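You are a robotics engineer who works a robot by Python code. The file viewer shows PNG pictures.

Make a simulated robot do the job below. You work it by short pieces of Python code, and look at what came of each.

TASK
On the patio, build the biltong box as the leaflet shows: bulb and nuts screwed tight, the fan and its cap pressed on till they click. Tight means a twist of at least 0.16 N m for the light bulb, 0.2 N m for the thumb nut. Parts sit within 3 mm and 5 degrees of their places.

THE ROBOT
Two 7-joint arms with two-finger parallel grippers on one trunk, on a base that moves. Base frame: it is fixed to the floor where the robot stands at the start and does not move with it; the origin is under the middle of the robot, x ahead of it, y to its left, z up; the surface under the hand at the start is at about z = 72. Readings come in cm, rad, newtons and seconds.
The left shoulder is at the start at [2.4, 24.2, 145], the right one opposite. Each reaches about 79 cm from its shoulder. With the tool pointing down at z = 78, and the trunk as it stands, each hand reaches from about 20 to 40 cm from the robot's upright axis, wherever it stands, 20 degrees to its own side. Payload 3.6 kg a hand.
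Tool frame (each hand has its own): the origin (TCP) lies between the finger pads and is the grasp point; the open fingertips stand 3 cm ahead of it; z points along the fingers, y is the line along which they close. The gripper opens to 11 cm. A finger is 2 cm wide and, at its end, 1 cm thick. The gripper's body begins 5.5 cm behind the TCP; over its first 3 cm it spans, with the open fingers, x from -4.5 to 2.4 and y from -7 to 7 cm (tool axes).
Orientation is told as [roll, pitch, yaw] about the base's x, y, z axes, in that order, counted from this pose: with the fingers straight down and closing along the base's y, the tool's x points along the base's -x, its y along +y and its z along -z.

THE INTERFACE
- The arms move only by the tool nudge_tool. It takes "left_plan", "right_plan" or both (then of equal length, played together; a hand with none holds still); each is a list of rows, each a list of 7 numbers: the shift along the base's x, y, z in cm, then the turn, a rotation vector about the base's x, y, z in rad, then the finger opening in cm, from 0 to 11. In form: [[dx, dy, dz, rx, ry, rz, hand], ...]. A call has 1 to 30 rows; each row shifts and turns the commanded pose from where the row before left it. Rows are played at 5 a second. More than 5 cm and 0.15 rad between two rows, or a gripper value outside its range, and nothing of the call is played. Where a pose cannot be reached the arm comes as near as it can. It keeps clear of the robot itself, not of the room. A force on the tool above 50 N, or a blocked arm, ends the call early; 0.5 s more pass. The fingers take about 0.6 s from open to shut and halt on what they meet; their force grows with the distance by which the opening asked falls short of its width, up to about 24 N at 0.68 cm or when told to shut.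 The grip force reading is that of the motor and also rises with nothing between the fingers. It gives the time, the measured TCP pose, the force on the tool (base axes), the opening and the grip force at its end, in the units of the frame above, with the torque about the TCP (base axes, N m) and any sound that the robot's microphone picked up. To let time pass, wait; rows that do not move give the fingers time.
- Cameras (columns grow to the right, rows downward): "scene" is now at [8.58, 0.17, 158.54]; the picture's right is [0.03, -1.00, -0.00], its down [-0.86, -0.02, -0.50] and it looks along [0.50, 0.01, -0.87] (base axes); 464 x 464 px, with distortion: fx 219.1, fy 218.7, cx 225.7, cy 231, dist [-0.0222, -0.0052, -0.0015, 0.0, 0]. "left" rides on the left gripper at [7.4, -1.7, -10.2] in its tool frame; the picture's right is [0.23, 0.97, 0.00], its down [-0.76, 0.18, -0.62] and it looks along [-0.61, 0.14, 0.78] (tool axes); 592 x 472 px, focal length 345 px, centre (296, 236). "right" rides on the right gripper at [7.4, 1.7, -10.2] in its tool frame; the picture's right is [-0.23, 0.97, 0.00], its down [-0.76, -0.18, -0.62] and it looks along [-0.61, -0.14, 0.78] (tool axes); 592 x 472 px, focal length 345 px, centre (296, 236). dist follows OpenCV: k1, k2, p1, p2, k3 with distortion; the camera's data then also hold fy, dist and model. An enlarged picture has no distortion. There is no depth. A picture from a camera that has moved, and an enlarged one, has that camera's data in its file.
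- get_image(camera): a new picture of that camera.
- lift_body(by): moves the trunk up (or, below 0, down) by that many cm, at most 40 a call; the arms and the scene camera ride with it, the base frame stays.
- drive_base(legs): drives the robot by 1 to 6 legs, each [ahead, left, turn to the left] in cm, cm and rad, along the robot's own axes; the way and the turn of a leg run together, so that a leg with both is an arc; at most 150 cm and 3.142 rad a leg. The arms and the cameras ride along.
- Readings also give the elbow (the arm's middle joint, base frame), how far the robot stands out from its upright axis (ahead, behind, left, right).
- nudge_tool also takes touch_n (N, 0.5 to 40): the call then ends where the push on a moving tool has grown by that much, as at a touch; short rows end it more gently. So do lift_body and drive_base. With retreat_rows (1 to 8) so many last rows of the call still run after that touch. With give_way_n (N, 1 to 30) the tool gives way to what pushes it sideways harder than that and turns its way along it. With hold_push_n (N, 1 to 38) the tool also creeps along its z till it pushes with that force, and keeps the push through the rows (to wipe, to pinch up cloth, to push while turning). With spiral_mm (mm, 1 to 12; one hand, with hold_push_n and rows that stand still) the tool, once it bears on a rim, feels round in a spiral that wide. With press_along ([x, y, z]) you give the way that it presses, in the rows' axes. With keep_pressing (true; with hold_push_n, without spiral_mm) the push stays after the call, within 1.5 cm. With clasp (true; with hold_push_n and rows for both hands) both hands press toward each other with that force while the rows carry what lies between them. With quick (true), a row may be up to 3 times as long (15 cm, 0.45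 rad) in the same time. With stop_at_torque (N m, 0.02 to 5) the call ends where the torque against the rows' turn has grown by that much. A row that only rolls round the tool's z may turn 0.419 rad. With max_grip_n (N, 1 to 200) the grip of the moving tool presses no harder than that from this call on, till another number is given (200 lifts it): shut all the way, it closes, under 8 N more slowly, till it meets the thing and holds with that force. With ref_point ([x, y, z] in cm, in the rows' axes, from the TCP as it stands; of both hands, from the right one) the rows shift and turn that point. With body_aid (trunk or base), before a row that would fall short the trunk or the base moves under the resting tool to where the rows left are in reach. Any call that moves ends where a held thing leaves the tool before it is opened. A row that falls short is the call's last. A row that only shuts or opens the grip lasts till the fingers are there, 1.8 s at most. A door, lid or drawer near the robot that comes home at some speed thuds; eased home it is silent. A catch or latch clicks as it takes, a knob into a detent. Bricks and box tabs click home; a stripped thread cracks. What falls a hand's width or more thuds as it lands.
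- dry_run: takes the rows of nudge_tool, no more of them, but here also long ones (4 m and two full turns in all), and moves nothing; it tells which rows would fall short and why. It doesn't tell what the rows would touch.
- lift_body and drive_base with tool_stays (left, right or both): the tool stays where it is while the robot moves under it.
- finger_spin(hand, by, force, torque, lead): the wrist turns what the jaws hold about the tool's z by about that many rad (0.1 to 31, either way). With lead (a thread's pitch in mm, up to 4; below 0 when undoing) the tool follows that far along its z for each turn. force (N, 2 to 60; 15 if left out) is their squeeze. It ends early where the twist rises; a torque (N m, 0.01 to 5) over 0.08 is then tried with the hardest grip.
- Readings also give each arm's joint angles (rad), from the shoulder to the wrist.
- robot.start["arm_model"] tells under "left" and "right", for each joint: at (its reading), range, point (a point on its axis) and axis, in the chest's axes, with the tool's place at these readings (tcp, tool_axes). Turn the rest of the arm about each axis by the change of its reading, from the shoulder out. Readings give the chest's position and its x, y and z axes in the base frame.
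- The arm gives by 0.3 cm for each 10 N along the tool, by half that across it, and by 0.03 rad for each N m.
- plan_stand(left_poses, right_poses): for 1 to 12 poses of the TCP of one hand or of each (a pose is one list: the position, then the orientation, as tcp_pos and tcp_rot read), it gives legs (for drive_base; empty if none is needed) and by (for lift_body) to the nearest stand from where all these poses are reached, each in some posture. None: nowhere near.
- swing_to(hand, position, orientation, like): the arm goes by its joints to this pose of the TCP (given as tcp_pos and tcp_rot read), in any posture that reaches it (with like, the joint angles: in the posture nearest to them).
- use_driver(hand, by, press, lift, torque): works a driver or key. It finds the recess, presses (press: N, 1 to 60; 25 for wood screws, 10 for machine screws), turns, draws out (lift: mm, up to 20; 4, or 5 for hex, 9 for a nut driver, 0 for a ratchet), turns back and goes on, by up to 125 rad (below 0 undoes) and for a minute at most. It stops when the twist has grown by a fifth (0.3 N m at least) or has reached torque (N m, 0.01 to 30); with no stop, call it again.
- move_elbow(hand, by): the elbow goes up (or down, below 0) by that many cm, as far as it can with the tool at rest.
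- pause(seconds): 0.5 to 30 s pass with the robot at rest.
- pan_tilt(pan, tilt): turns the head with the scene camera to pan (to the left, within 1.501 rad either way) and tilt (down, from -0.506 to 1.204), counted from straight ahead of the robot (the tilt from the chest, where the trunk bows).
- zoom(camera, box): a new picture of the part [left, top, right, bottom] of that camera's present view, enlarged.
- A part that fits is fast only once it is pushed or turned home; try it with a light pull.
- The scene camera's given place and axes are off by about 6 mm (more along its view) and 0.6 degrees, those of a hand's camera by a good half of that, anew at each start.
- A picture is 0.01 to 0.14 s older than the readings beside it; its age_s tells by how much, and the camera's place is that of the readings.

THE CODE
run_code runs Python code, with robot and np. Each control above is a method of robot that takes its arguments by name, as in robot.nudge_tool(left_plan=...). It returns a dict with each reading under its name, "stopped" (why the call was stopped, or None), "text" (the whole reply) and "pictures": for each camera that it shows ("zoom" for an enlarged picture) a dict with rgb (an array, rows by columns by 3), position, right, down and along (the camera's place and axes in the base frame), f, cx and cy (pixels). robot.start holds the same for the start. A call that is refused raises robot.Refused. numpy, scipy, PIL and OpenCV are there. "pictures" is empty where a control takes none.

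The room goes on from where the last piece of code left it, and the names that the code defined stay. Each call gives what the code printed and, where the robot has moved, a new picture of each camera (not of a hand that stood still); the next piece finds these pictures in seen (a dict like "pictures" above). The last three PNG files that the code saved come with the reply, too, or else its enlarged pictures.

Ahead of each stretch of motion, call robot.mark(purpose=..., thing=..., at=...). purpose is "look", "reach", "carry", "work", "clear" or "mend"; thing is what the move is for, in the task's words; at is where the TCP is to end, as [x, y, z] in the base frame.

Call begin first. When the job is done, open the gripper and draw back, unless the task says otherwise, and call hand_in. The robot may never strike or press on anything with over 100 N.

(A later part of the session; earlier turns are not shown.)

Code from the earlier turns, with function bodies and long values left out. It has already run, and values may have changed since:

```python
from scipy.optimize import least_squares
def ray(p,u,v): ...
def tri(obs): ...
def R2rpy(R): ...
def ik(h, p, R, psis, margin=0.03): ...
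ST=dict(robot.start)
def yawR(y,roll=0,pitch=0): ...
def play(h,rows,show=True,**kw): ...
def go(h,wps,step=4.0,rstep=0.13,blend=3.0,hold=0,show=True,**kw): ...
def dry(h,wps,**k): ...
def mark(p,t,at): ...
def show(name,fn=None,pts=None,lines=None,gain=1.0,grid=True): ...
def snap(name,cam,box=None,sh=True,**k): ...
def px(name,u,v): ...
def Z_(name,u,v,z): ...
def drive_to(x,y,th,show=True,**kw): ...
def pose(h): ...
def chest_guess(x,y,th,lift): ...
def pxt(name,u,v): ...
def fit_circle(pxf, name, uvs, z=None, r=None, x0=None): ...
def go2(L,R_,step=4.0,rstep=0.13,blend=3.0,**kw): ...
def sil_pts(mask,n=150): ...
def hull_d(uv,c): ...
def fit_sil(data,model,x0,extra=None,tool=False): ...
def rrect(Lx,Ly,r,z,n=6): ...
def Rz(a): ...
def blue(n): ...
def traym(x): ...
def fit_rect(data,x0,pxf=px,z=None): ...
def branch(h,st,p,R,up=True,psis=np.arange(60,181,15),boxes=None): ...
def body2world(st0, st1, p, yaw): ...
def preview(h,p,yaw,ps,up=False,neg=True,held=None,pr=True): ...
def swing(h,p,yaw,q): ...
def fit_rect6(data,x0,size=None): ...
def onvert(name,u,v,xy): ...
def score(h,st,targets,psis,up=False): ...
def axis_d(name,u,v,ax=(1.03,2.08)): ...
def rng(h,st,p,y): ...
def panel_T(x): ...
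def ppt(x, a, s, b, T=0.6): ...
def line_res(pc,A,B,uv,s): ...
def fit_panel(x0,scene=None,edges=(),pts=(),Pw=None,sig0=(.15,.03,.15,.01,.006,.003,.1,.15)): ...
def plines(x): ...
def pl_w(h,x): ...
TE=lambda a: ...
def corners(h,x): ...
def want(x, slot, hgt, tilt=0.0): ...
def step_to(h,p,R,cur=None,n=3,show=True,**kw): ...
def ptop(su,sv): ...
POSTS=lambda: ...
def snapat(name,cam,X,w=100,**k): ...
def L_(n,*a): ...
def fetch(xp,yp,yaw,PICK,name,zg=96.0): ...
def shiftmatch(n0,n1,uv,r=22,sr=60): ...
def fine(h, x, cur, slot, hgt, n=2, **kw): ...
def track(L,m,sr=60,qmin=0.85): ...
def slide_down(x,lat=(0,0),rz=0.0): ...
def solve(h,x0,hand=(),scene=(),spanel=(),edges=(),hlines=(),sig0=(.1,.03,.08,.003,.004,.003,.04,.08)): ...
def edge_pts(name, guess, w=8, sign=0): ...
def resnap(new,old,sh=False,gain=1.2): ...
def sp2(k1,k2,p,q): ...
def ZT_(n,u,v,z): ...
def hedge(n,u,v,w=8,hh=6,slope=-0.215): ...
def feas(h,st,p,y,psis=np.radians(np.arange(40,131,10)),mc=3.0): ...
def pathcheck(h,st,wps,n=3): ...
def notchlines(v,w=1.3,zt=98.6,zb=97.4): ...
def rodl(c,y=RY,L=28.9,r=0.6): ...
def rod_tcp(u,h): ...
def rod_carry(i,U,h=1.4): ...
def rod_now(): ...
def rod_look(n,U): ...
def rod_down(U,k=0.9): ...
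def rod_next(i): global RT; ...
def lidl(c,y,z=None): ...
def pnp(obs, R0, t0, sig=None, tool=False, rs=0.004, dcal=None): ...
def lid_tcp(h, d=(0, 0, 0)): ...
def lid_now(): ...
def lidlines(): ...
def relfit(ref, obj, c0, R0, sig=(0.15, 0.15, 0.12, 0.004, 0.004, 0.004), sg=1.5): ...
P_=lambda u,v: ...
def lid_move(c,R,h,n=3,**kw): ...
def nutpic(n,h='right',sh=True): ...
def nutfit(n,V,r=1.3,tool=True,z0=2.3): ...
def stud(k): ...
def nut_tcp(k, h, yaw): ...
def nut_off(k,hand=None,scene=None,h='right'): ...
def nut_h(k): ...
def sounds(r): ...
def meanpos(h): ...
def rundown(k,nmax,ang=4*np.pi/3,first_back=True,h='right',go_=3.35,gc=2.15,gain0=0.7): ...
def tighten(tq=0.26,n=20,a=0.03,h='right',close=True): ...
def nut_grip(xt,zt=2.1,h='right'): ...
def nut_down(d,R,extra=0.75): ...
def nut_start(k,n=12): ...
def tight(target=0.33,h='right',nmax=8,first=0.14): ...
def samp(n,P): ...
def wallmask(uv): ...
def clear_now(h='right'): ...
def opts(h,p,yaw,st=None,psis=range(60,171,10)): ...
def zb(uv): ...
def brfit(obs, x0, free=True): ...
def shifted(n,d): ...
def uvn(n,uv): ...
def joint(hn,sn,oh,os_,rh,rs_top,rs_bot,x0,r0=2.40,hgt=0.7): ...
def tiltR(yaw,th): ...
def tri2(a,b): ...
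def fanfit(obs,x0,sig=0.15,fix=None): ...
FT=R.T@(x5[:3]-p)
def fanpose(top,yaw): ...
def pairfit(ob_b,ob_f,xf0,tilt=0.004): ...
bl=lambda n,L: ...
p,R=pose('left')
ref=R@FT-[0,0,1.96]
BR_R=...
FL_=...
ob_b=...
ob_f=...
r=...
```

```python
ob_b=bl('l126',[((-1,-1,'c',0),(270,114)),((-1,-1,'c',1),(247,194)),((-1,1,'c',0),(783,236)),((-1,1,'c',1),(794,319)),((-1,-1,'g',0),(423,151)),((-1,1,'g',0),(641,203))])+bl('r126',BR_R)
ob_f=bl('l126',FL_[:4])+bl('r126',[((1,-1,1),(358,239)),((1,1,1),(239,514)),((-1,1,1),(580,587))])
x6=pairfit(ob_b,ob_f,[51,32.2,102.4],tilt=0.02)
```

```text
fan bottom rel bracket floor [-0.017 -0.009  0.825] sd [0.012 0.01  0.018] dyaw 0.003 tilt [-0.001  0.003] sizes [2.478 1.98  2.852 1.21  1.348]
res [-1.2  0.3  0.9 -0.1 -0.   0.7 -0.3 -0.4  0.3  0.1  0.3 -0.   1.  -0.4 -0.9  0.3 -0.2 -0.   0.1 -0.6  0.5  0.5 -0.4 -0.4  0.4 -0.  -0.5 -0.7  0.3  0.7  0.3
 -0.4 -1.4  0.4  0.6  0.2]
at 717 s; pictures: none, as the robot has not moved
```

```python
mark('work','fan',pose('left')[0])
r=play('left',[[0,0,-0.07,0,0,0,0]]*7,touch_n=10); print(sounds(r))
snapat('r127','right',[51,32.2,101.6],130,sh=False)
r=play('left',[[0,0,0.035,0,0,0,0]]*8+[[0,0,0,0,0,0,0]]*3,touch_n=3.0); print(sounds(r))
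snapat('r127b','right',[51,32.2,101.6],130); snap('l127','left',[170,60,430,268])
```

```text
STOPPED: stopped in row 7 (left hand): the force on the tool changed by as much as was asked; the commanded pose now lies on the row's line, as far along as the tool got
left joints allow a turn about the tool's z of: [4.363, -1.745] | stopped in row 7 (left hand): the force on the tool changed by as much as was asked; the commanded pose now lies on the row's line, as far along as the tool got
left [ 50.19  32.21 104.29] rot [ 0.004 -0.3   -0.039] (read [50.28, 32.34, 104.37] ) F [-1.4, -1.1, -1.7] T [-0.03, -0.05, -0.01] gap 4.89 gf 23.6 
   q [1.604, -0.278, -1.386, 1.429, 1.827, -1.88, 1.351] elbow [23.11, 51.07, 116.91] psi [83, (14.8, 'box')]
   t 718.5 base [9.74, 14.69, 0.875] chest [13.02, 18.66, 120.07]
[]
STOPPED: stopped in row 4 (left hand): the force on the tool changed by as much as was asked; the commanded pose now lies on the row's line, as far along as the tool got
left joints allow a turn about the tool's z of: [4.363, -1.745] | stopped in row 4 (left hand): the force on the tool changed by as much as was asked; the commanded pose now lies on the row's line, as far along as the tool got
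left [ 50.18  32.21 104.29] rot [ 0.005 -0.301 -0.039] (read [50.28, 32.34, 104.37] ) F [1.4, -0.1, -2.4] T [-0.05, 0.02, -0.03] gap 4.89 gf 23.9 
   q [1.606, -0.278, -1.388, 1.431, 1.827, -1.88, 1.353] elbow [23.11, 51.07, 116.91] psi [84, (14.8, 'box')]
   t 719.9 base [9.74, 14.7, 0.875] chest [13.03, 18.7, 120.07]
[]
at 720 s; pictures: scene, r127b.png, l127.png
```

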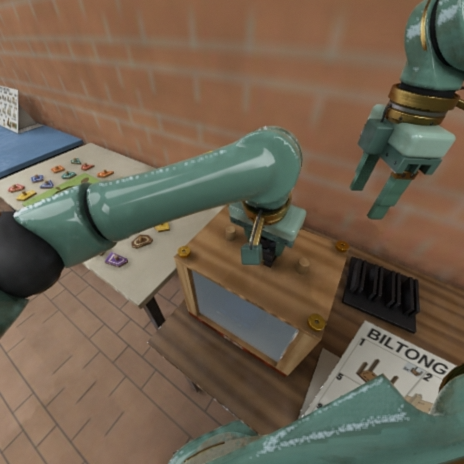

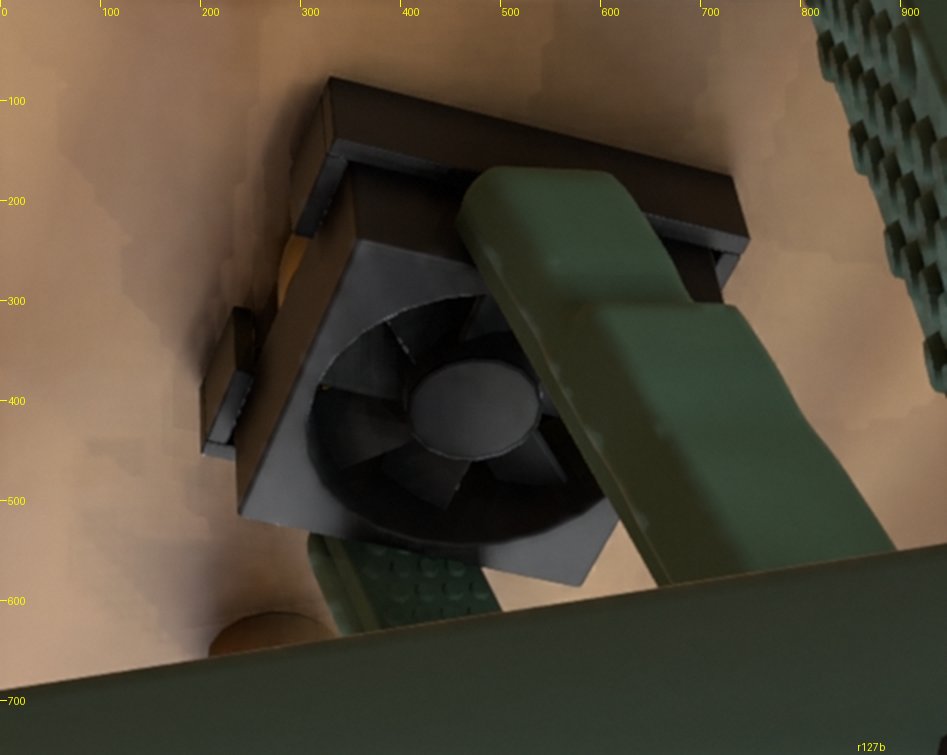

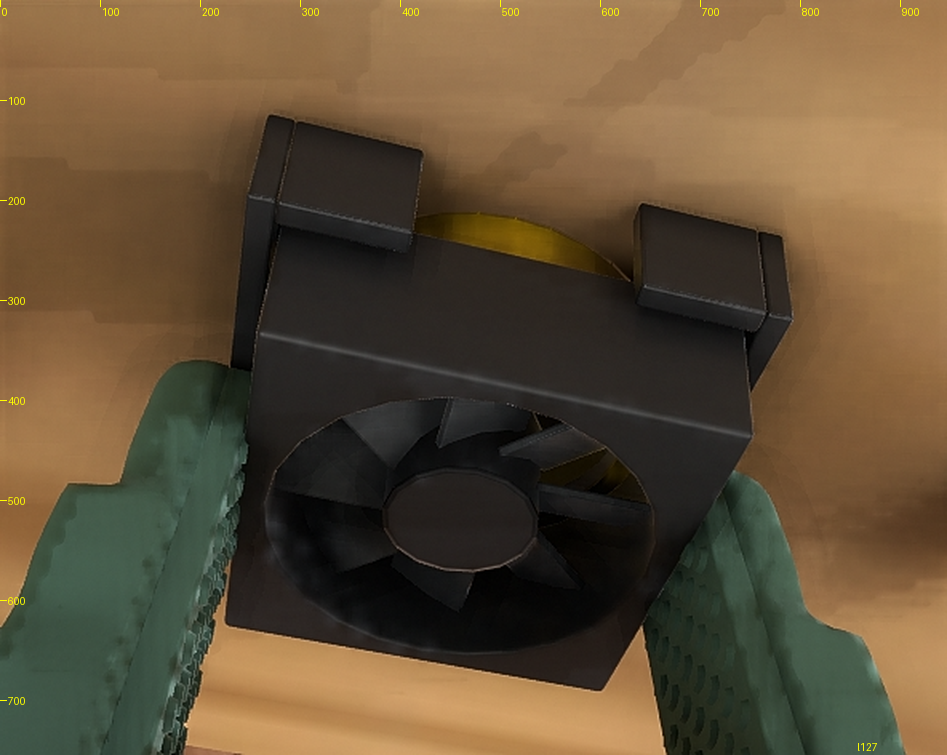

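```python
p,R=pose('left'); park=[17,55,107]
mark('clear','fan',park)
r=play('left',[[0,0,0,0,0,0,6.2]],show=False)
r=go('left',[(p+[-0.5,0,3.5],None,6.2),(p+[-8,2,7],None,6.2),(park,-0.05,6.2)],step=4.0,blend=2.5)
snapat('r128','right',[51,32.2,101.6],130); snapat('s128','scene',[51,32.2,101.6],60); show('s98cap')
```

```text
left joints allow a turn about the tool's z of: [4.712, -2.443]
left [ 17.15  55.02 107.18] rot [ 0.003 -0.005 -0.05 ] (read [17.2, 54.95, 106.97] ) F [1.1, 0.6, 0.8] T [0.04, 0.0, 0.01] gap 6.21 gf 0.1 
   q [1.717, 0.93, -1.326, 2.323, 2.499, -2.169, 1.241] elbow [-8.68, 66.68, 120.03] psi [85, (28.8, 'box')]
   t 723.6 base [9.74, 14.69, 0.875] chest [13.11, 18.89, 119.87]
at 724 s; pictures: scene, left, r128.png, s128.png, s98cap.png
```

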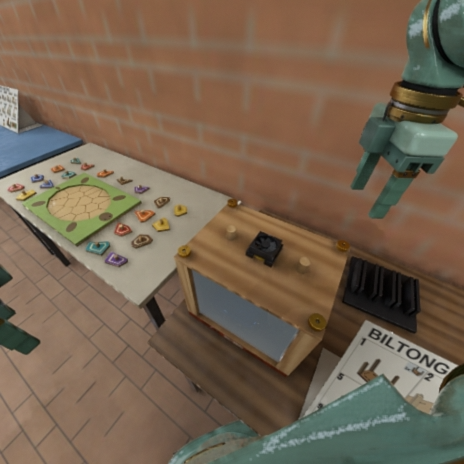

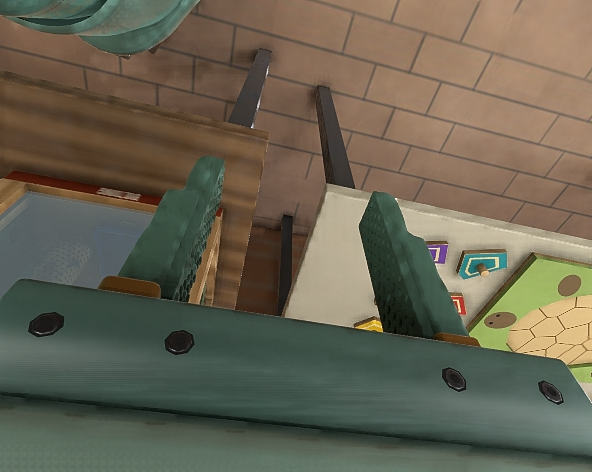

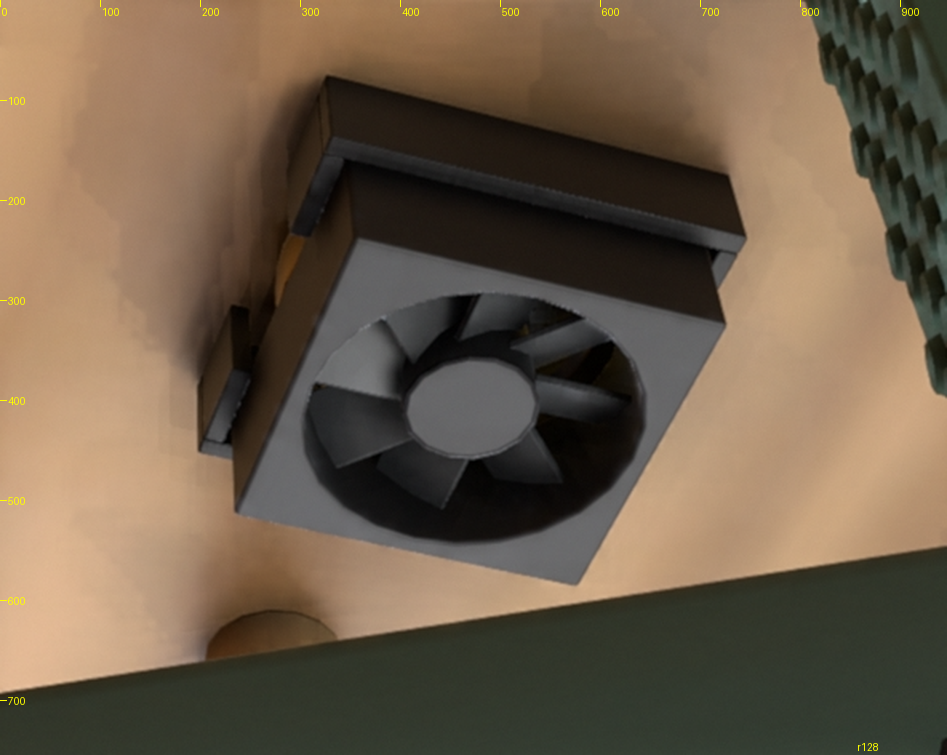

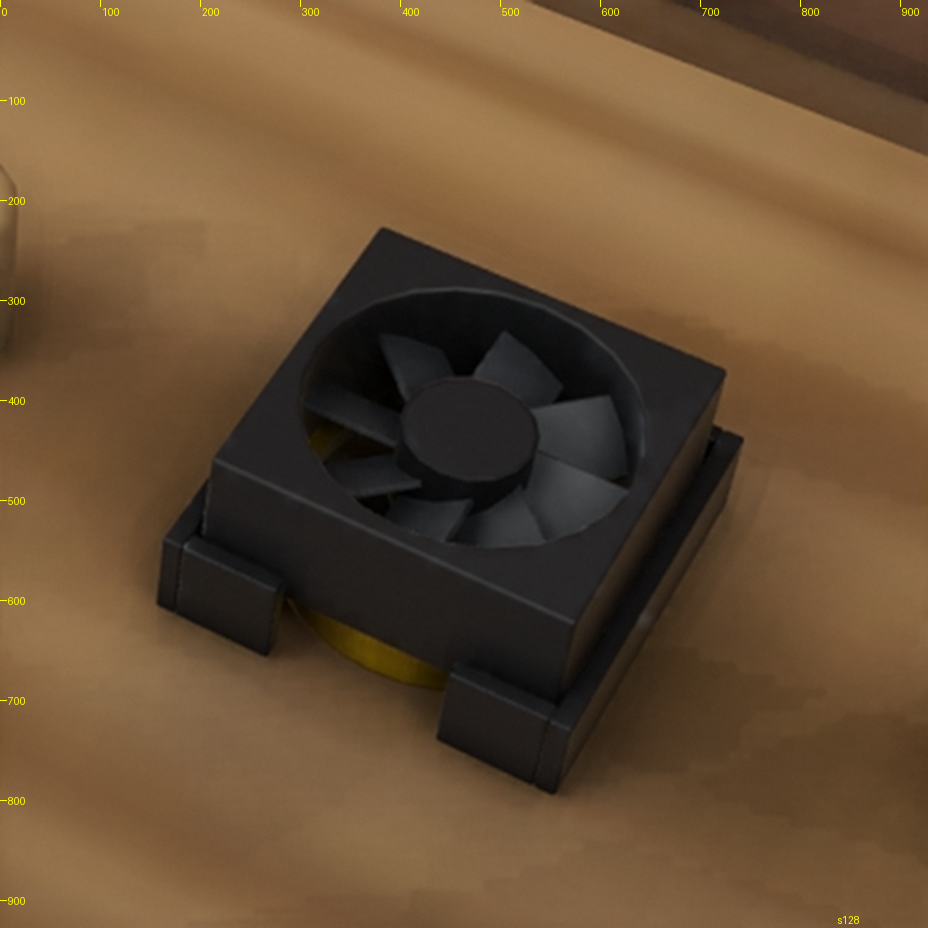

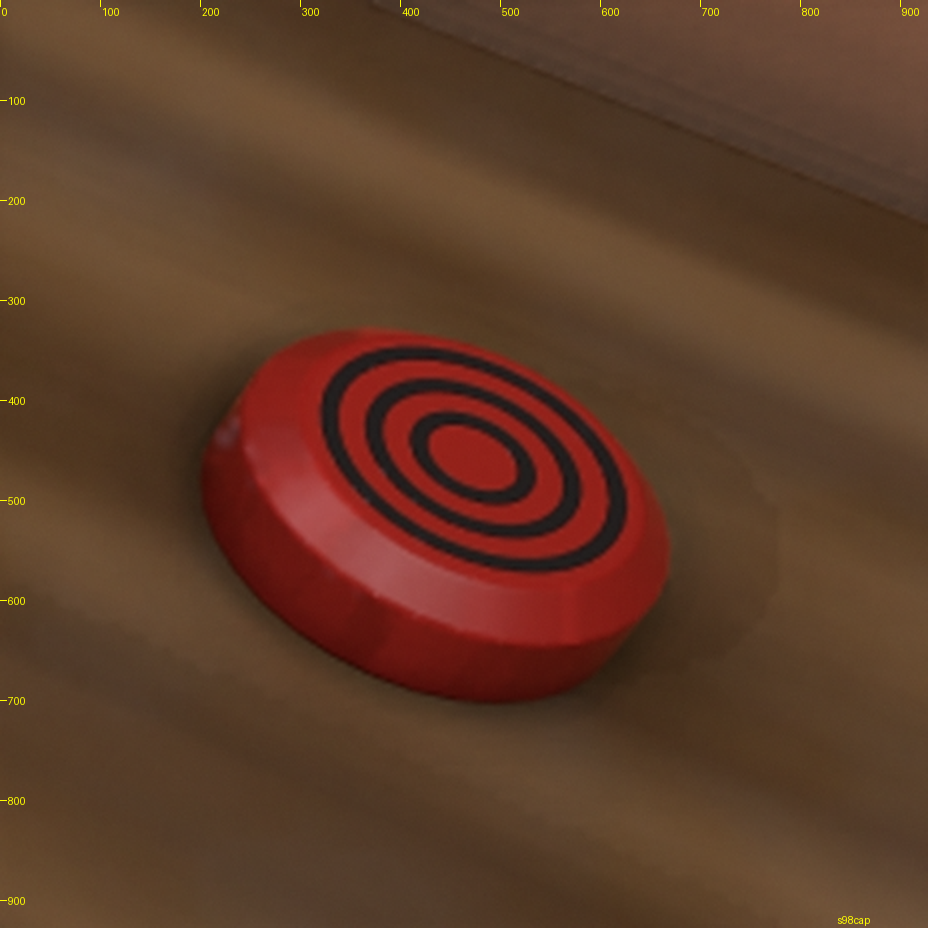

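```python
pc=[81.21,-49.97,75.2]
for st in [(9,-30,0.875,-25.4),(8.5,-36,0.9,-25.4),(8.5,-40,0.95,-25.4),(8.5,-36,0.95,-28),(8,-42,0.9,-25.4)]:
    for y in (0.8,1.4): rng('right',st,pc,y)
for st in [(10,-4,0.785,-25.4),(10,0,0.875,-25.4),(10,4,0.9,-25.4),(10,0,0.9,-28)]:
    for y in (0.8,1.53): rng('right',st,[51.04,32.27,105.6],y)
st0=(9.74,14.69,0.875); st1=(8.5,-38,0.9)
for h in ('right','left'):
    p,R=pose(h); print(h,body2world(st1,st0,p,R2rpy(R)[2]),body2world(st1,st0,ST[h+'_elbow'],0)[0])
print(ST['stands out'])
```

```text
(9, -30, 0.875, -25.4) [ 81. -50.  75.] y 0.8 d 56 down 20-140 [0.1, 1.1, -0.2, 0.9, 1.7, -1.4, -0.1] | up -
(9, -30, 0.875, -25.4) [ 81. -50.  75.] y 1.4 d 56 down 20-140 [0.1, 1.1, -0.2, 0.9, 1.7, -1.4, -0.7] | up -
(8.5, -36, 0.9, -25.4) [ 81. -50.  75.] y 0.8 d 56 down 20-140 [0.3, 1.1, -0.3, 1.0, 1.7, -1.4, 0.1] | up -
(8.5, -36, 0.9, -25.4) [ 81. -50.  75.] y 1.4 d 56 down 20-140 [0.3, 1.1, -0.3, 1.0, 1.7, -1.4, -0.5] | up -
(8.5, -40, 0.95, -25.4) [ 81. -50.  75.] y 0.8 d 55 down 20-140 [0.2, 1.1, -0.3, 1.0, 1.7, -1.4, 0.1] | up -
(8.5, -40, 0.95, -25.4) [ 81. -50.  75.] y 1.4 d 55 down 20-140 [0.2, 1.1, -0.3, 1.0, 1.7, -1.4, -0.5] | up -
(8.5, -36, 0.95, -28) [ 81. -50.  75.] y 0.8 d 54 down 20-130 [-0.1, 1.2, 0.0, 1.1, 1.7, -1.5, 0.1] | up -
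(8.5, -36, 0.95, -28) [ 81. -50.  75.] y 1.4 d 54 down 20-130 [-0.1, 1.2, 0.0, 1.1, 1.7, -1.5, -0.5] | up -
(8, -42, 0.9, -25.4) [ 81. -50.  75.] y 0.8 d 56 down 20-140 [0.5, 1.1, -0.6, 1.0, 1.7, -1.4, 0.2] | up -
(8, -42, 0.9, -25.4) [ 81. -50.  75.] y 1.4 d 56 down 20-140 [0.5, 1.1, -0.6, 1.0, 1.7, -1.4, -0.4] | up -
(10, -4, 0.785, -25.4) [ 51.  32. 106.] y 0.8 d 52 down 60-140 [1.9, 0.2, -1.6, 1.2, 2.3, -1.9, 1.7] | up -
(10, -4, 0.785, -25.4) [ 51.  32. 106.] y 1.53 d 52 down 60-140 [1.9, 0.2, -1.6, 1.2, 2.3, -1.9, 0.9] | up -
(10, 0, 0.875, -25.4) [ 51.  32. 106.] y 0.8 d 46 down 70-140 [2.0, 0.4, -1.9, 1.6, 2.4, -1.7, 1.7] | up -
(10, 0, 0.875, -25.4) [ 51.  32. 106.] y 1.53 d 46 down 70-140 [2.0, 0.4, -1.9, 1.6, 2.4, -1.7, 1.0] | up -
(10, 4, 0.9, -25.4) [ 51.  32. 106.] y 0.8 d 42 down 70-140 [2.1, 0.6, -1.9, 1.8, 2.4, -1.7, 1.7] | up -
(10, 4, 0.9, -25.4) [ 51.  32. 106.] y 1.53 d 42 down 70-140 [2.1, 0.6, -1.9, 1.8, 2.4, -1.7, 1.0] | up -
(10, 0, 0.9, -28) [ 51.  32. 106.] y 0.8 d 45 down 70-140 [2.1, 0.5, -1.8, 1.6, 2.4, -1.8, 1.7] | up -
(10, 0, 0.9, -28) [ 51.  32. 106.] y 1.53 d 45 down 70-140 [2.1, 0.5, -1.8, 1.6, 2.4, -1.8, 1.0] | up -
right (array([ 56.836, -32.291, 115.996]), np.float64(2.0719483606897877)) [ 57.751 -61.036 130.06 ]
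left (array([ 14.897,   2.506, 107.179]), np.float64(-0.025410062415986867)) [-11.214  13.513 120.03 ]
[41.3, 30.8, 54.2, 60.6]
at 724 s; pictures: none, as the robot has not moved
```

```python
mark('reach','fan cap',[81.21,-49.97,75.2])
r=drive_to(8.5,-34,0.92)
snapat('s129','scene',[81.21,-49.97,73],50)
wp=[([76,-47,100],1.5,6.2),([81.21,-49.97,87],1.3,6.2),([81.21,-49.97,80.5],1.3,6.2)]
dry('right',wp); opts('right',[81.21,-49.97,75.2],1.3,psis=range(60,131,20))
```

```text
left [ 14.28   6.48 107.03] rot [ 0.003 -0.005 -0.006] (read [14.35, 6.59, 106.89] ) F [-0.2, -0.1, -0.1] T [0.0, 0.01, 0.01] gap 6.21 gf 0.1 
   q [1.721, 0.93, -1.328, 2.323, 2.501, -2.171, 1.241] elbow [-12.36, 17.04, 120.52] psi [85, (31.5, 'box')]
right [ 57.02 -27.54 115.97] rot [ 0.    -0.002  2.092] (read [56.93, -27.55, 116.09] ) F [-0.2, -0.1, 0.1] T [-0.02, 0.0, 0.02] gap 6.51 gf 0.1 
   q [-0.152, 1.897, 0.7, 2.182, 2.765, -2.086, 0.337] elbow [58.36, -56.11, 130.11] psi [91, (18.9, 'leaf1')]
   t 727.2 base [8.83, -33.55, 0.918] chest [11.86, -29.81, 119.91]
15 rows: every row is in reach
60 [ 0.1   0.97  0.16  0.99  1.48 -1.6  -0.48] [ 54. -57. 102.] 23.2
80 [ 0.1   1.13 -0.15  0.99  1.69 -1.4  -0.49] [ 56. -58. 106.] 24.3
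100 [ 0.26  1.28 -0.61  0.99  1.91 -1.19 -0.53] [ 58. -58. 109.] 25.0
120 [ 0.82  1.36 -1.47  0.99  2.17 -0.99 -0.63] [ 60. -56. 113.] 25.3
at 727 s; pictures: scene, right, left, s129.png
```

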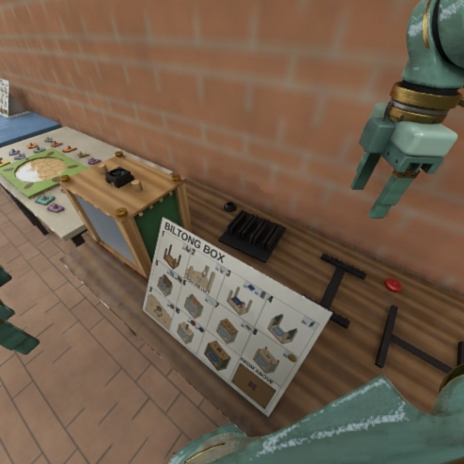

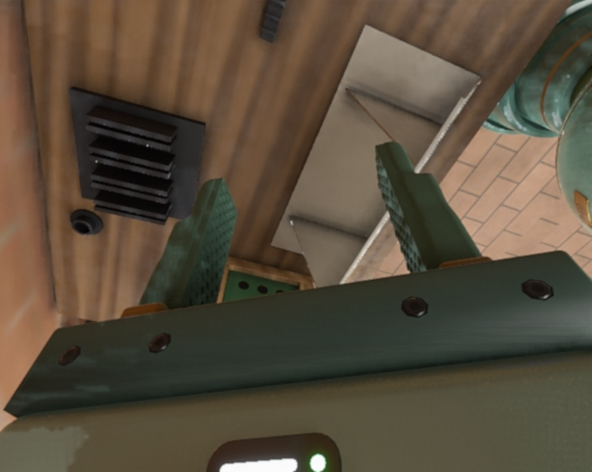

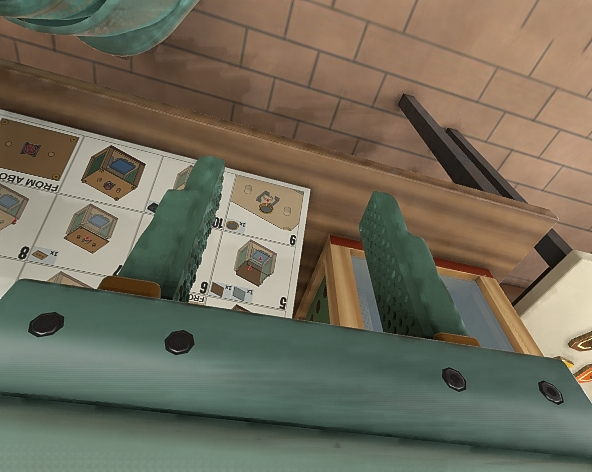

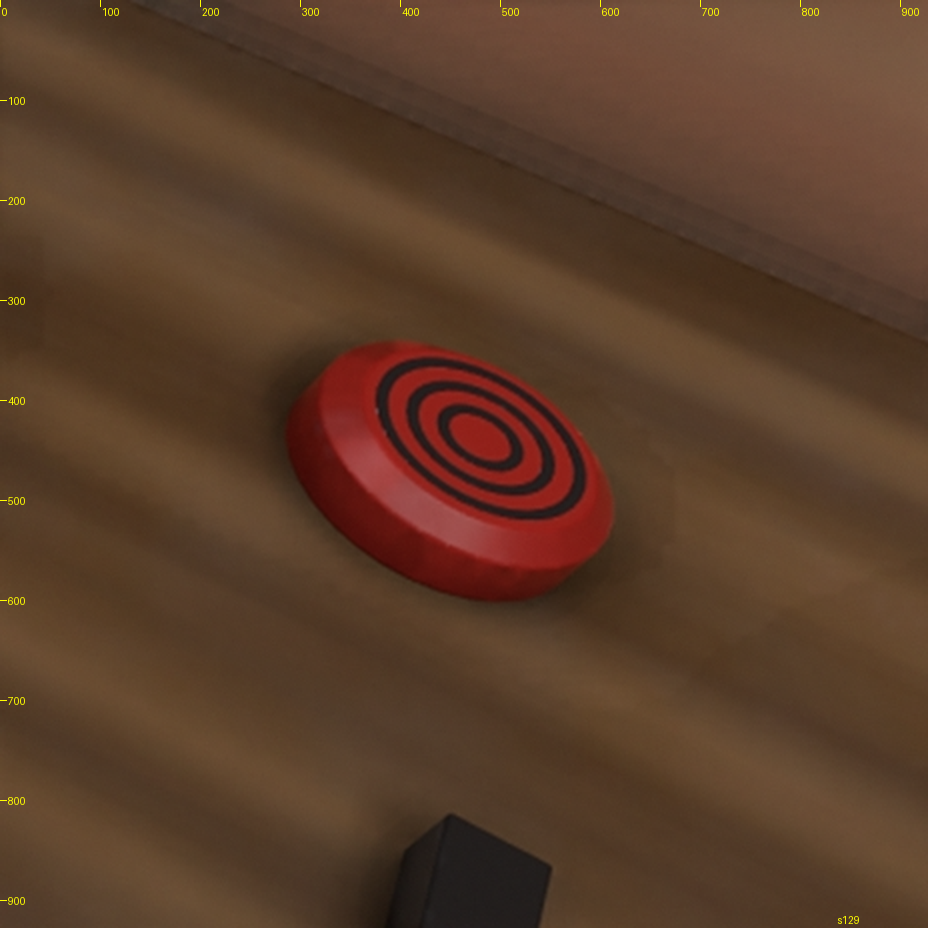

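```python
snap('sL10','scene',[165,305,215,355]); snap('sL11','scene',[195,335,275,415]); snap('lL11','left',[0,110,160,238])
print(Z_('s129',479,436,73.6))
for uv in [(300,70),(600,200),(900,335)]: print('table back edge',Z_('s129',*uv,72.05))
print('lid stand end',Z_('s129',450,813,74),Z_('s129',552,867,74))
```

```text
[ 81.386 -50.037  73.6  ]
table back edge [ 90.668 -47.027  72.05 ]
table back edge [ 90.32 -52.39  72.05]
table back edge [ 89.858 -57.454  72.05 ]
lid stand end [ 72.427 -49.939  74.   ] [ 72.266 -51.458  74.   ]
at 727 s; pictures: sL10.png, sL11.png, lL11.png
```

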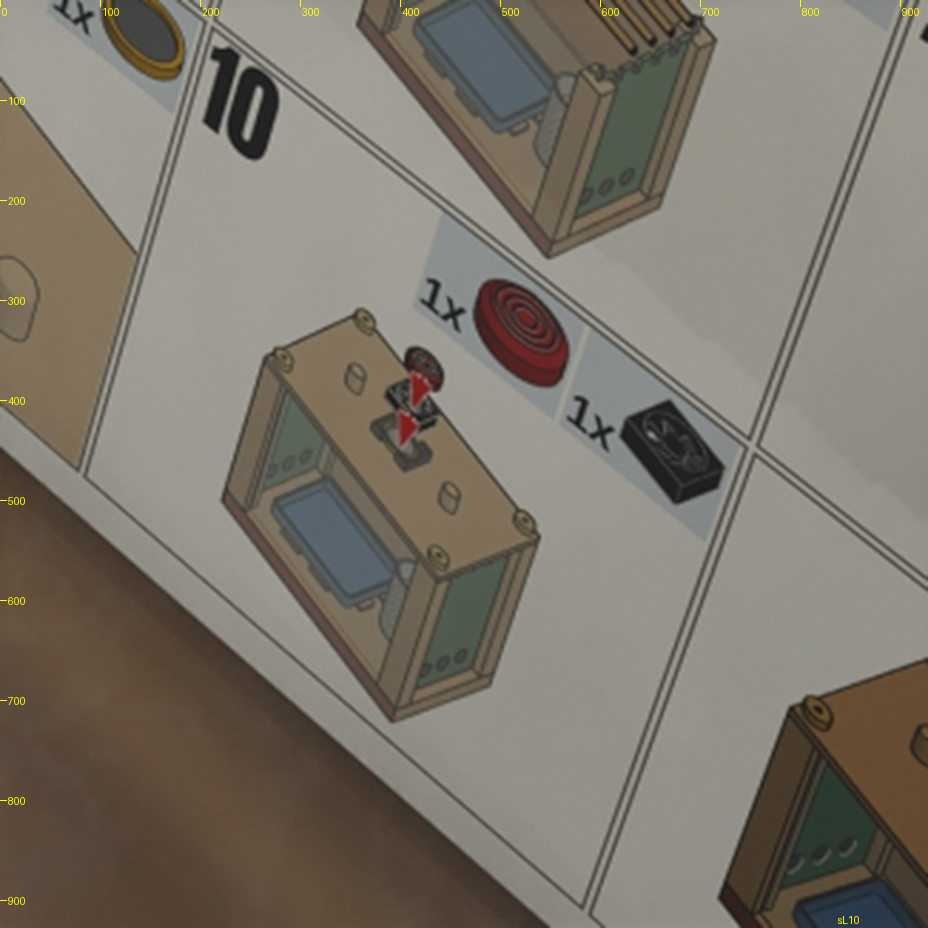

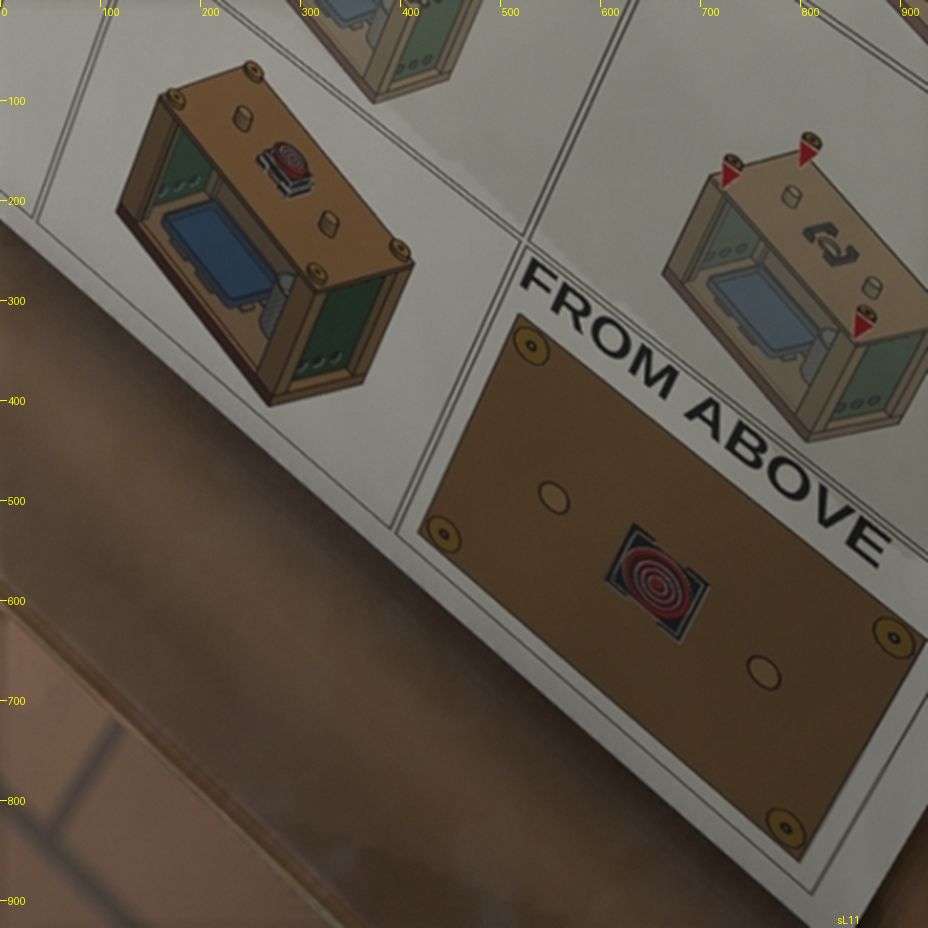

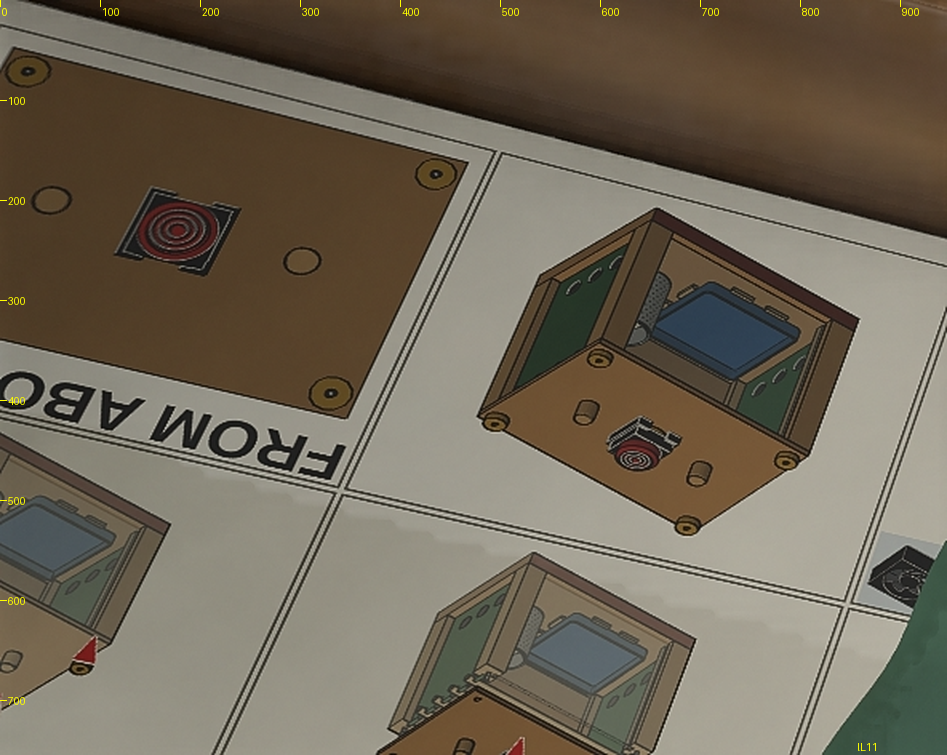

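```python
wp=[([76,-46.5,100],1.55,6.3),([81.3,-50.0,87],1.4,6.3),([81.3,-50.0,79.0],1.4,6.3)]
r=go('right',wp,step=4.0)
snap('r130','right',[200,70,400,230])
```

```text
right joints allow a turn about the tool's z of: [4.712, -2.443]
right [ 81.32 -49.85  79.01] rot [ 0.002 -0.003  1.402] (read [81.19, -49.75, 78.91] ) F [0.0, 0.1, 0.0] T [-0.02, -0.01, 0.0] gap 6.38 gf 0.1 
   q [0.08, 0.904, 0.408, 1.121, 1.433, -1.857, -0.489] elbow [53.24, -56.89, 101.02] psi [47, (10.8, 'wall')]
   t 730.9 base [8.83, -33.52, 0.918] chest [11.82, -29.74, 119.7]
at 731 s; pictures: scene, right, r130.png
```

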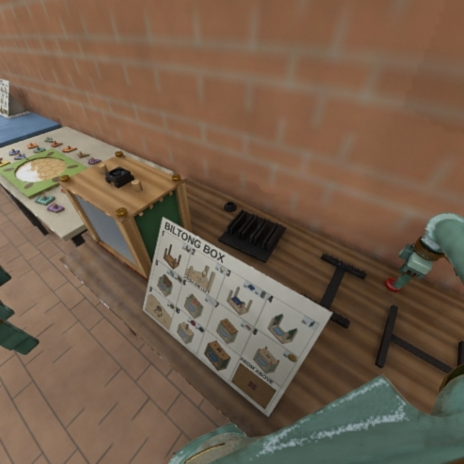

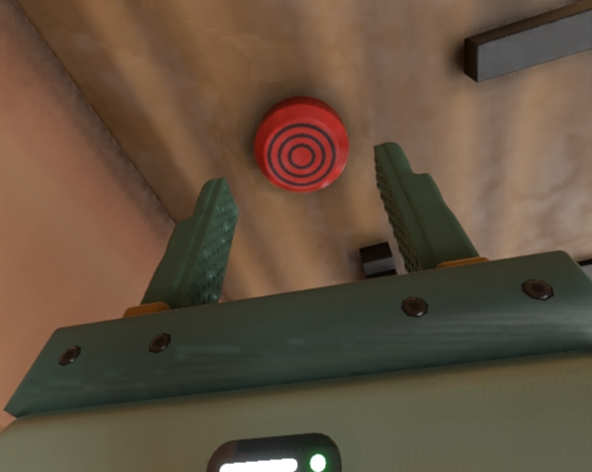

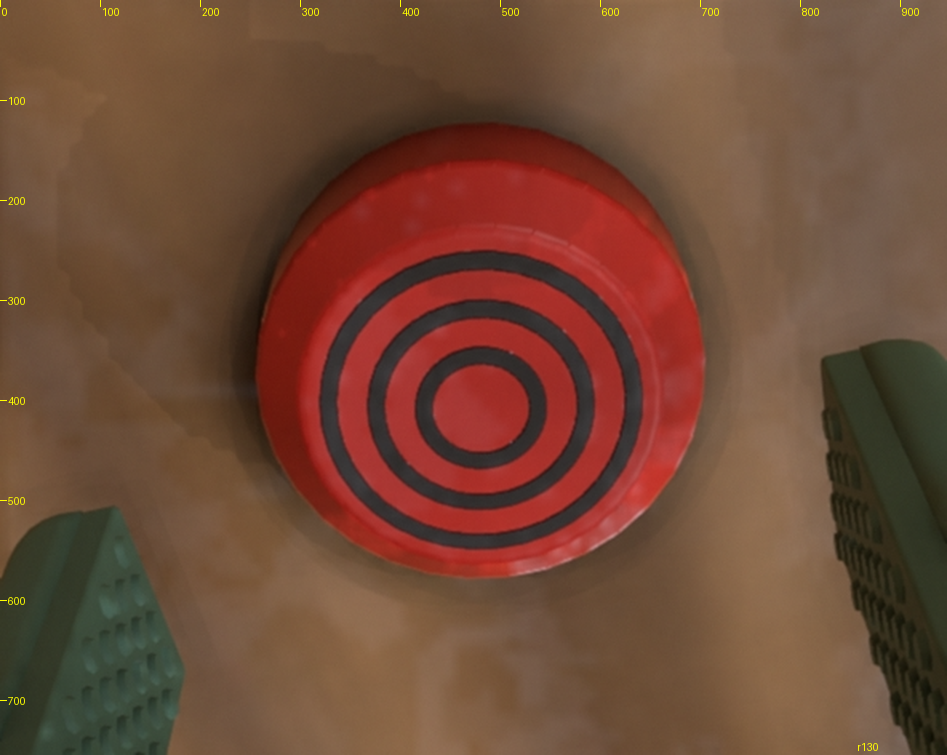

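```python
p,R=pose('right')
print('centre tri',tri([px('r130',481,408),px('s129',479,436)]))
sh_=[(480,159),(580,181),(665,250),(705,360),(680,465),(600,545),(480,577),(370,553),(285,470),(256,365),(290,255),(370,185)]
bot=[(480,122),(400,134),(560,136),(330,181),(630,181)]
for rr in (2.35,2.4,2.45,2.5):
    x,e=fit_circle(pxt,'r130',sh_,r=rr,x0=[0,0,6])
    zb_=[least_squares(lambda z: np.linalg.norm(ZT_('r130',*uv,z[0])[:2]-x[:2])-rr,[7]).x[0] for uv in bot]
    o,d=ray(*pxt('r130',481,408)); t=((x[:2]-o[:2])@d[:2])/(d[:2]@d[:2])
    print(rr,np.round(x,3),round(e,3),'bottom',np.round(np.mean(zb_),2),'world z',np.round(p[2]-np.mean(zb_),2),'top',np.round(o+t*d,2),'world',np.round(p+R@x,2))
print(fit_circle(px,'s129',[(612,510),(585,555),(520,570),(440,540),(360,475),(320,405),(345,355),(400,341)],z=73.05))
```

```text
centre tri (array([ 81.233, -49.941,  73.788]), [0.032, 0.032])
2.35 [0.201 0.061 5.48 ] 0.021 bottom 6.61 world z 72.4 top [0.2  0.07 4.98] world [ 81.22 -50.03  73.53]
2.4 [0.043 0.029 5.819] 0.022 bottom 6.97 world z 72.04 top [0.04 0.04 5.31] world [ 81.28 -49.88  73.19]
2.45 [-0.115 -0.002  6.157] 0.022 bottom 7.33 world z 71.67 top [-0.12  0.    5.63] world [ 81.34 -49.72  72.85]
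2.5 [-0.273 -0.034  6.496] 0.023 bottom 7.69 world z 71.31 top [-0.27 -0.03  5.96] world [ 81.39 -49.57  72.51]
(array([ 81.43 , -50.097,   2.368]), np.float64(0.08435186216101531))
at 731 s; pictures: none, as the robot has not moved
```

```python
d=R@np.array([0.04,0.03,3.70])
r=go('right',[(p+d,None,5.6)],step=1.3,show=False)
snap('r131a','right',[200,90,400,250],sh=False)
if not r['stopped']: r=play('right',[[0,0,0,0,0,0,0.0]]*2,max_grip_n=200)
snap('r131','right',[200,90,400,250])
```

```text
right joints allow a turn about the tool's z of: [4.712, -2.269]
right [ 81.34 -50.02  75.4 ] rot [ 0.003 -0.     1.403] (read [81.32, -50.0, 75.4] ) F [-0.5, -0.2, 1.5] T [-0.01, -0.01, 0.01] gap 4.64 gf 24.1 
   q [0.14, 0.871, 0.351, 0.995, 1.344, -1.735, -0.602] elbow [53.13, -55.43, 100.01] psi [46, (10.8, 'wall')]
   t 733.1 base [8.83, -33.52, 0.918] chest [11.8, -29.74, 119.7]
at 733 s; pictures: scene, right, r131.png
```

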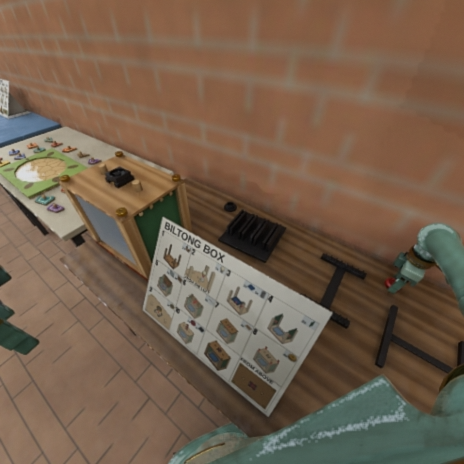

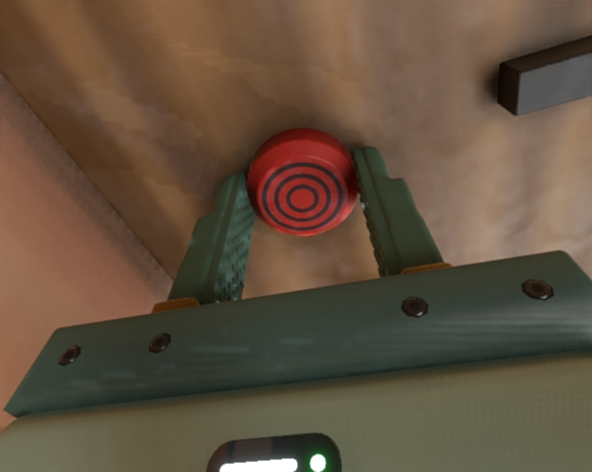

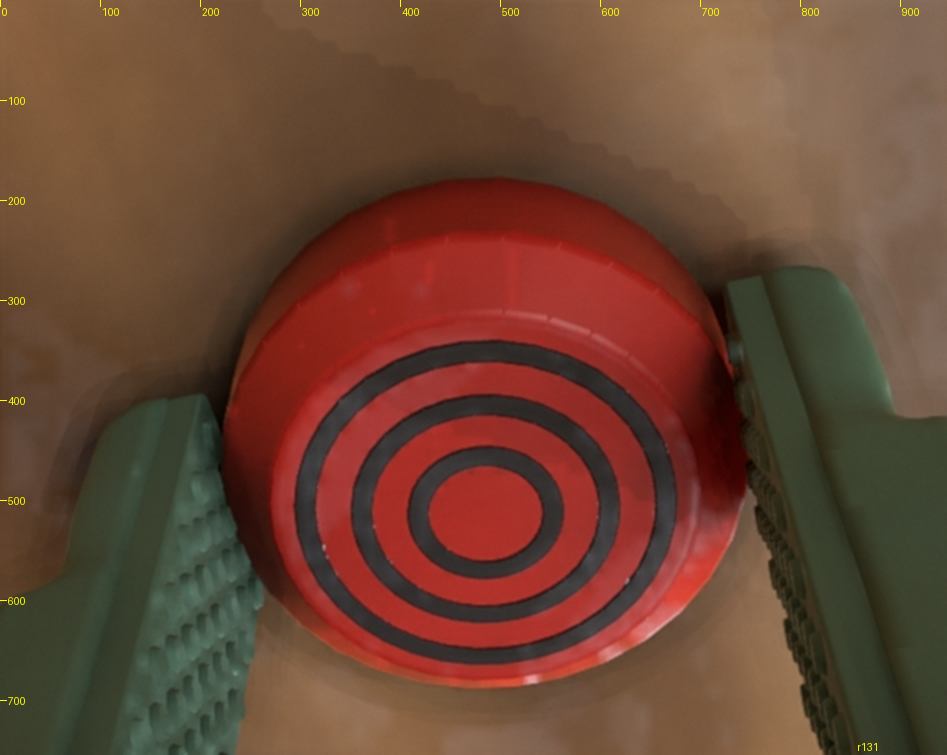

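```python
shc=[(490,232),(600,257),(700,330),(745,440),(720,555),(630,648),(490,688),(360,660),(265,585),(222,460),(262,340),(370,256)]
xc,e=fit_circle(pxt,'r131',shc,r=2.4,x0=[0,0,2.1]); print(xc,e)
print([round(least_squares(lambda z: np.linalg.norm(ZT_('r131',*uv,z[0])[:2]-xc[:2])-2.4,[3.3]).x[0],2) for uv in [(490,177),(400,188),(580,192),(320,232),(660,237)]])
st0=tuple(ST['robot x, y, heading']); st1=(9.5,0,0.9)
tp,ty=body2world(st0,st1,[53,28.5,110.5],1.53); print(tp,ty)
p,R=pose('right')
wp=[(p+[0,0,6],None,0),([76,-43,100],None,0),([66,-26,110.5],None,0),(tp,ty,0)]
dry('right',wp)
mark('carry','fan cap',[51.04,32.27,105.7])
r=go('right',wp,step=4.0); print(clear_now())
```

```text
[-0.194 -0.022  2.364] 0.02409100823758914
[np.float64(3.58), np.float64(3.63), np.float64(3.62), np.float64(3.58), np.float64(3.72)]
[ 51.81   -4.242 110.5  ] 1.548
21 rows: every row is in reach
right joints allow a turn about the tool's z of: [2.094, -4.014]
right [ 51.91  -4.25 110.26] rot [-0.003 -0.001  1.545] (read [51.81, -4.08, 110.43] ) F [-0.8, -0.1, 0.8] T [-0.01, 0.03, 0.04] gap 4.64 gf 23.4 
   q [-0.953, 2.559, 1.218, 1.682, 2.496, -1.756, 0.923] elbow [59.32, -32.39, 131.52] psi [111, (18.3, 'leaf1')]
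   t 737.8 base [8.83, -33.52, 0.918] chest [11.87, -29.77, 119.81]
26.049682496123438
at 738 s; pictures: scene, right
```

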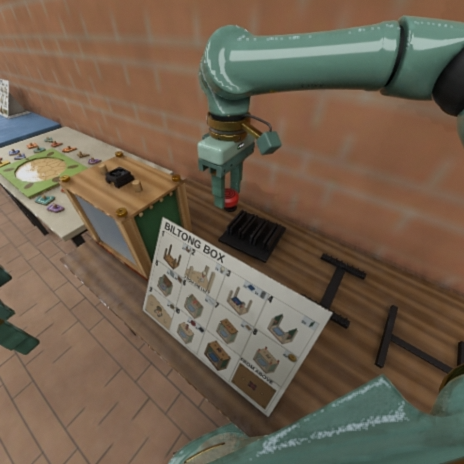

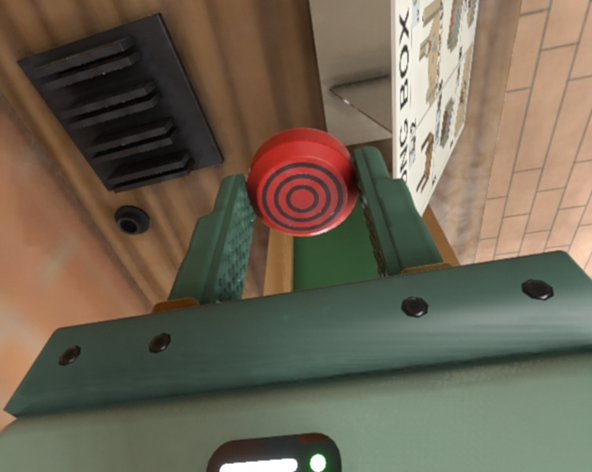

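```python
for st in [(9.5,0,0.9,-25.4),(9.5,4,0.92,-25.4),(9.7,8,0.92,-25.4),(9.7,11,0.9,-25.4),(9.7,14,0.88,-25.4),(9.5,8,1.05,-25.4)]:
    print(st, np.round(body2world(st[:3],st0,pose('right')[0],1.545)[0],1))
    c,Rc=chest_guess(*st)
    for z in (110.3,105.5):
        R=yawR(1.53); p=np.array([51.04,32.27,z])
        L=[(round(np.degrees(ps)),np.round(q,2).tolist()) for ps,q,E in ik('right',Rc.T@(p-c),Rc.T@R,np.radians(np.arange(80,141,5)),0.0) if q[5]<0 and q[1]>np.pi/2]
        print('  ',z,[l[0] for l in L],L[len(L)//2][1] if L else '')
```

```text
(9.5, 0, 0.9, -25.4) [ 53.1  28.5 110.3]
   110.3 [] 
   105.5 [] 
(9.5, 4, 0.92, -25.4) [ 52.5  33.4 110.3]
   110.3 [100, 105, 110, 115] [-0.95, 2.53, 1.24, 1.77, 2.49, -1.76, 1.01]
   105.5 [105, 110, 115] [-1.03, 2.52, 1.21, 1.81, 2.36, -1.66, 0.99]
(9.7, 8, 0.92, -25.4) [ 52.7  37.4 110.3]
   110.3 [95, 100, 105, 110, 115, 120, 125] [-0.87, 2.42, 1.19, 1.93, 2.49, -1.73, 1.03]
   105.5 [105, 110, 115, 120, 125] [-0.89, 2.45, 1.06, 1.97, 2.35, -1.54, 0.96]
(9.7, 11, 0.9, -25.4) [ 53.3  39.5 110.3]
   110.3 [95, 100, 105, 110, 115, 120, 125, 130] [-0.74, 2.4, 1.05, 2.02, 2.5, -1.62, 0.95]
   105.5 [100, 105, 110, 115, 120, 125, 130] [-0.84, 2.4, 1.03, 2.06, 2.34, -1.52, 0.96]
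(9.7, 14, 0.88, -25.4) [ 53.9  41.6 110.3]
   110.3 [95, 100, 105, 110, 115, 120, 125, 130, 135] [-0.68, 2.35, 1.01, 2.1, 2.5, -1.6, 0.94]
   105.5 [100, 105, 110, 115, 120, 125, 130, 135] [-0.71, 2.39, 0.88, 2.14, 2.34, -1.41, 0.89]
(9.5, 8, 1.05, -25.4) [ 48.4  42.7 110.3]
   110.3 [95, 100, 105, 110, 115, 120, 125, 130, 135] [-0.61, 2.3, 0.89, 2.06, 2.5, -1.59, 0.97]
   105.5 [100, 105, 110, 115, 120, 125, 130, 135] [-0.64, 2.34, 0.77, 2.1, 2.35, -1.4, 0.92]
at 738 s; pictures: none, as the robot has not moved
```

```python
r=drive_to(9.7,7,0.935)
p,R=pose('right')
if not r['stopped']:
    tgt=np.array([51.04,32.27,107.0])-yawR(1.53)@np.array([-0.12,0,0]); dry('right',[(tgt,1.53,0)],step=2.5)
snapat('s132','scene',[51,32.2,103],70)
```

```text
left [ 14.69  47.17 107.13] rot [ 0.004 -0.005  0.012] (read [14.74, 47.28, 107.02] ) F [-1.0, -0.2, 0.6] T [0.0, 0.01, 0.02] gap 6.21 gf 0.0 
   q [1.717, 0.93, -1.328, 2.323, 2.498, -2.171, 1.241] elbow [-12.19, 57.7, 120.47] psi [85, (29.6, 'box')]
right [ 52.38  37.12 110.38] rot [-0.003 -0.004  1.564] (read [52.47, 37.14, 110.46] ) F [-0.3, 0.1, -0.2] T [0.02, -0.02, 0.0] gap 4.64 gf 23.9 
   q [-0.951, 2.559, 1.216, 1.682, 2.496, -1.754, 0.922] elbow [60.29, 9.01, 131.42] psi [111, (15.3, 'leaf1')]
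   t 742.5 base [10.12, 6.94, 0.938] chest [12.9, 10.91, 119.85]
5 rows: every row is in reach
at 742 s; pictures: scene, right, left, s132.png
```

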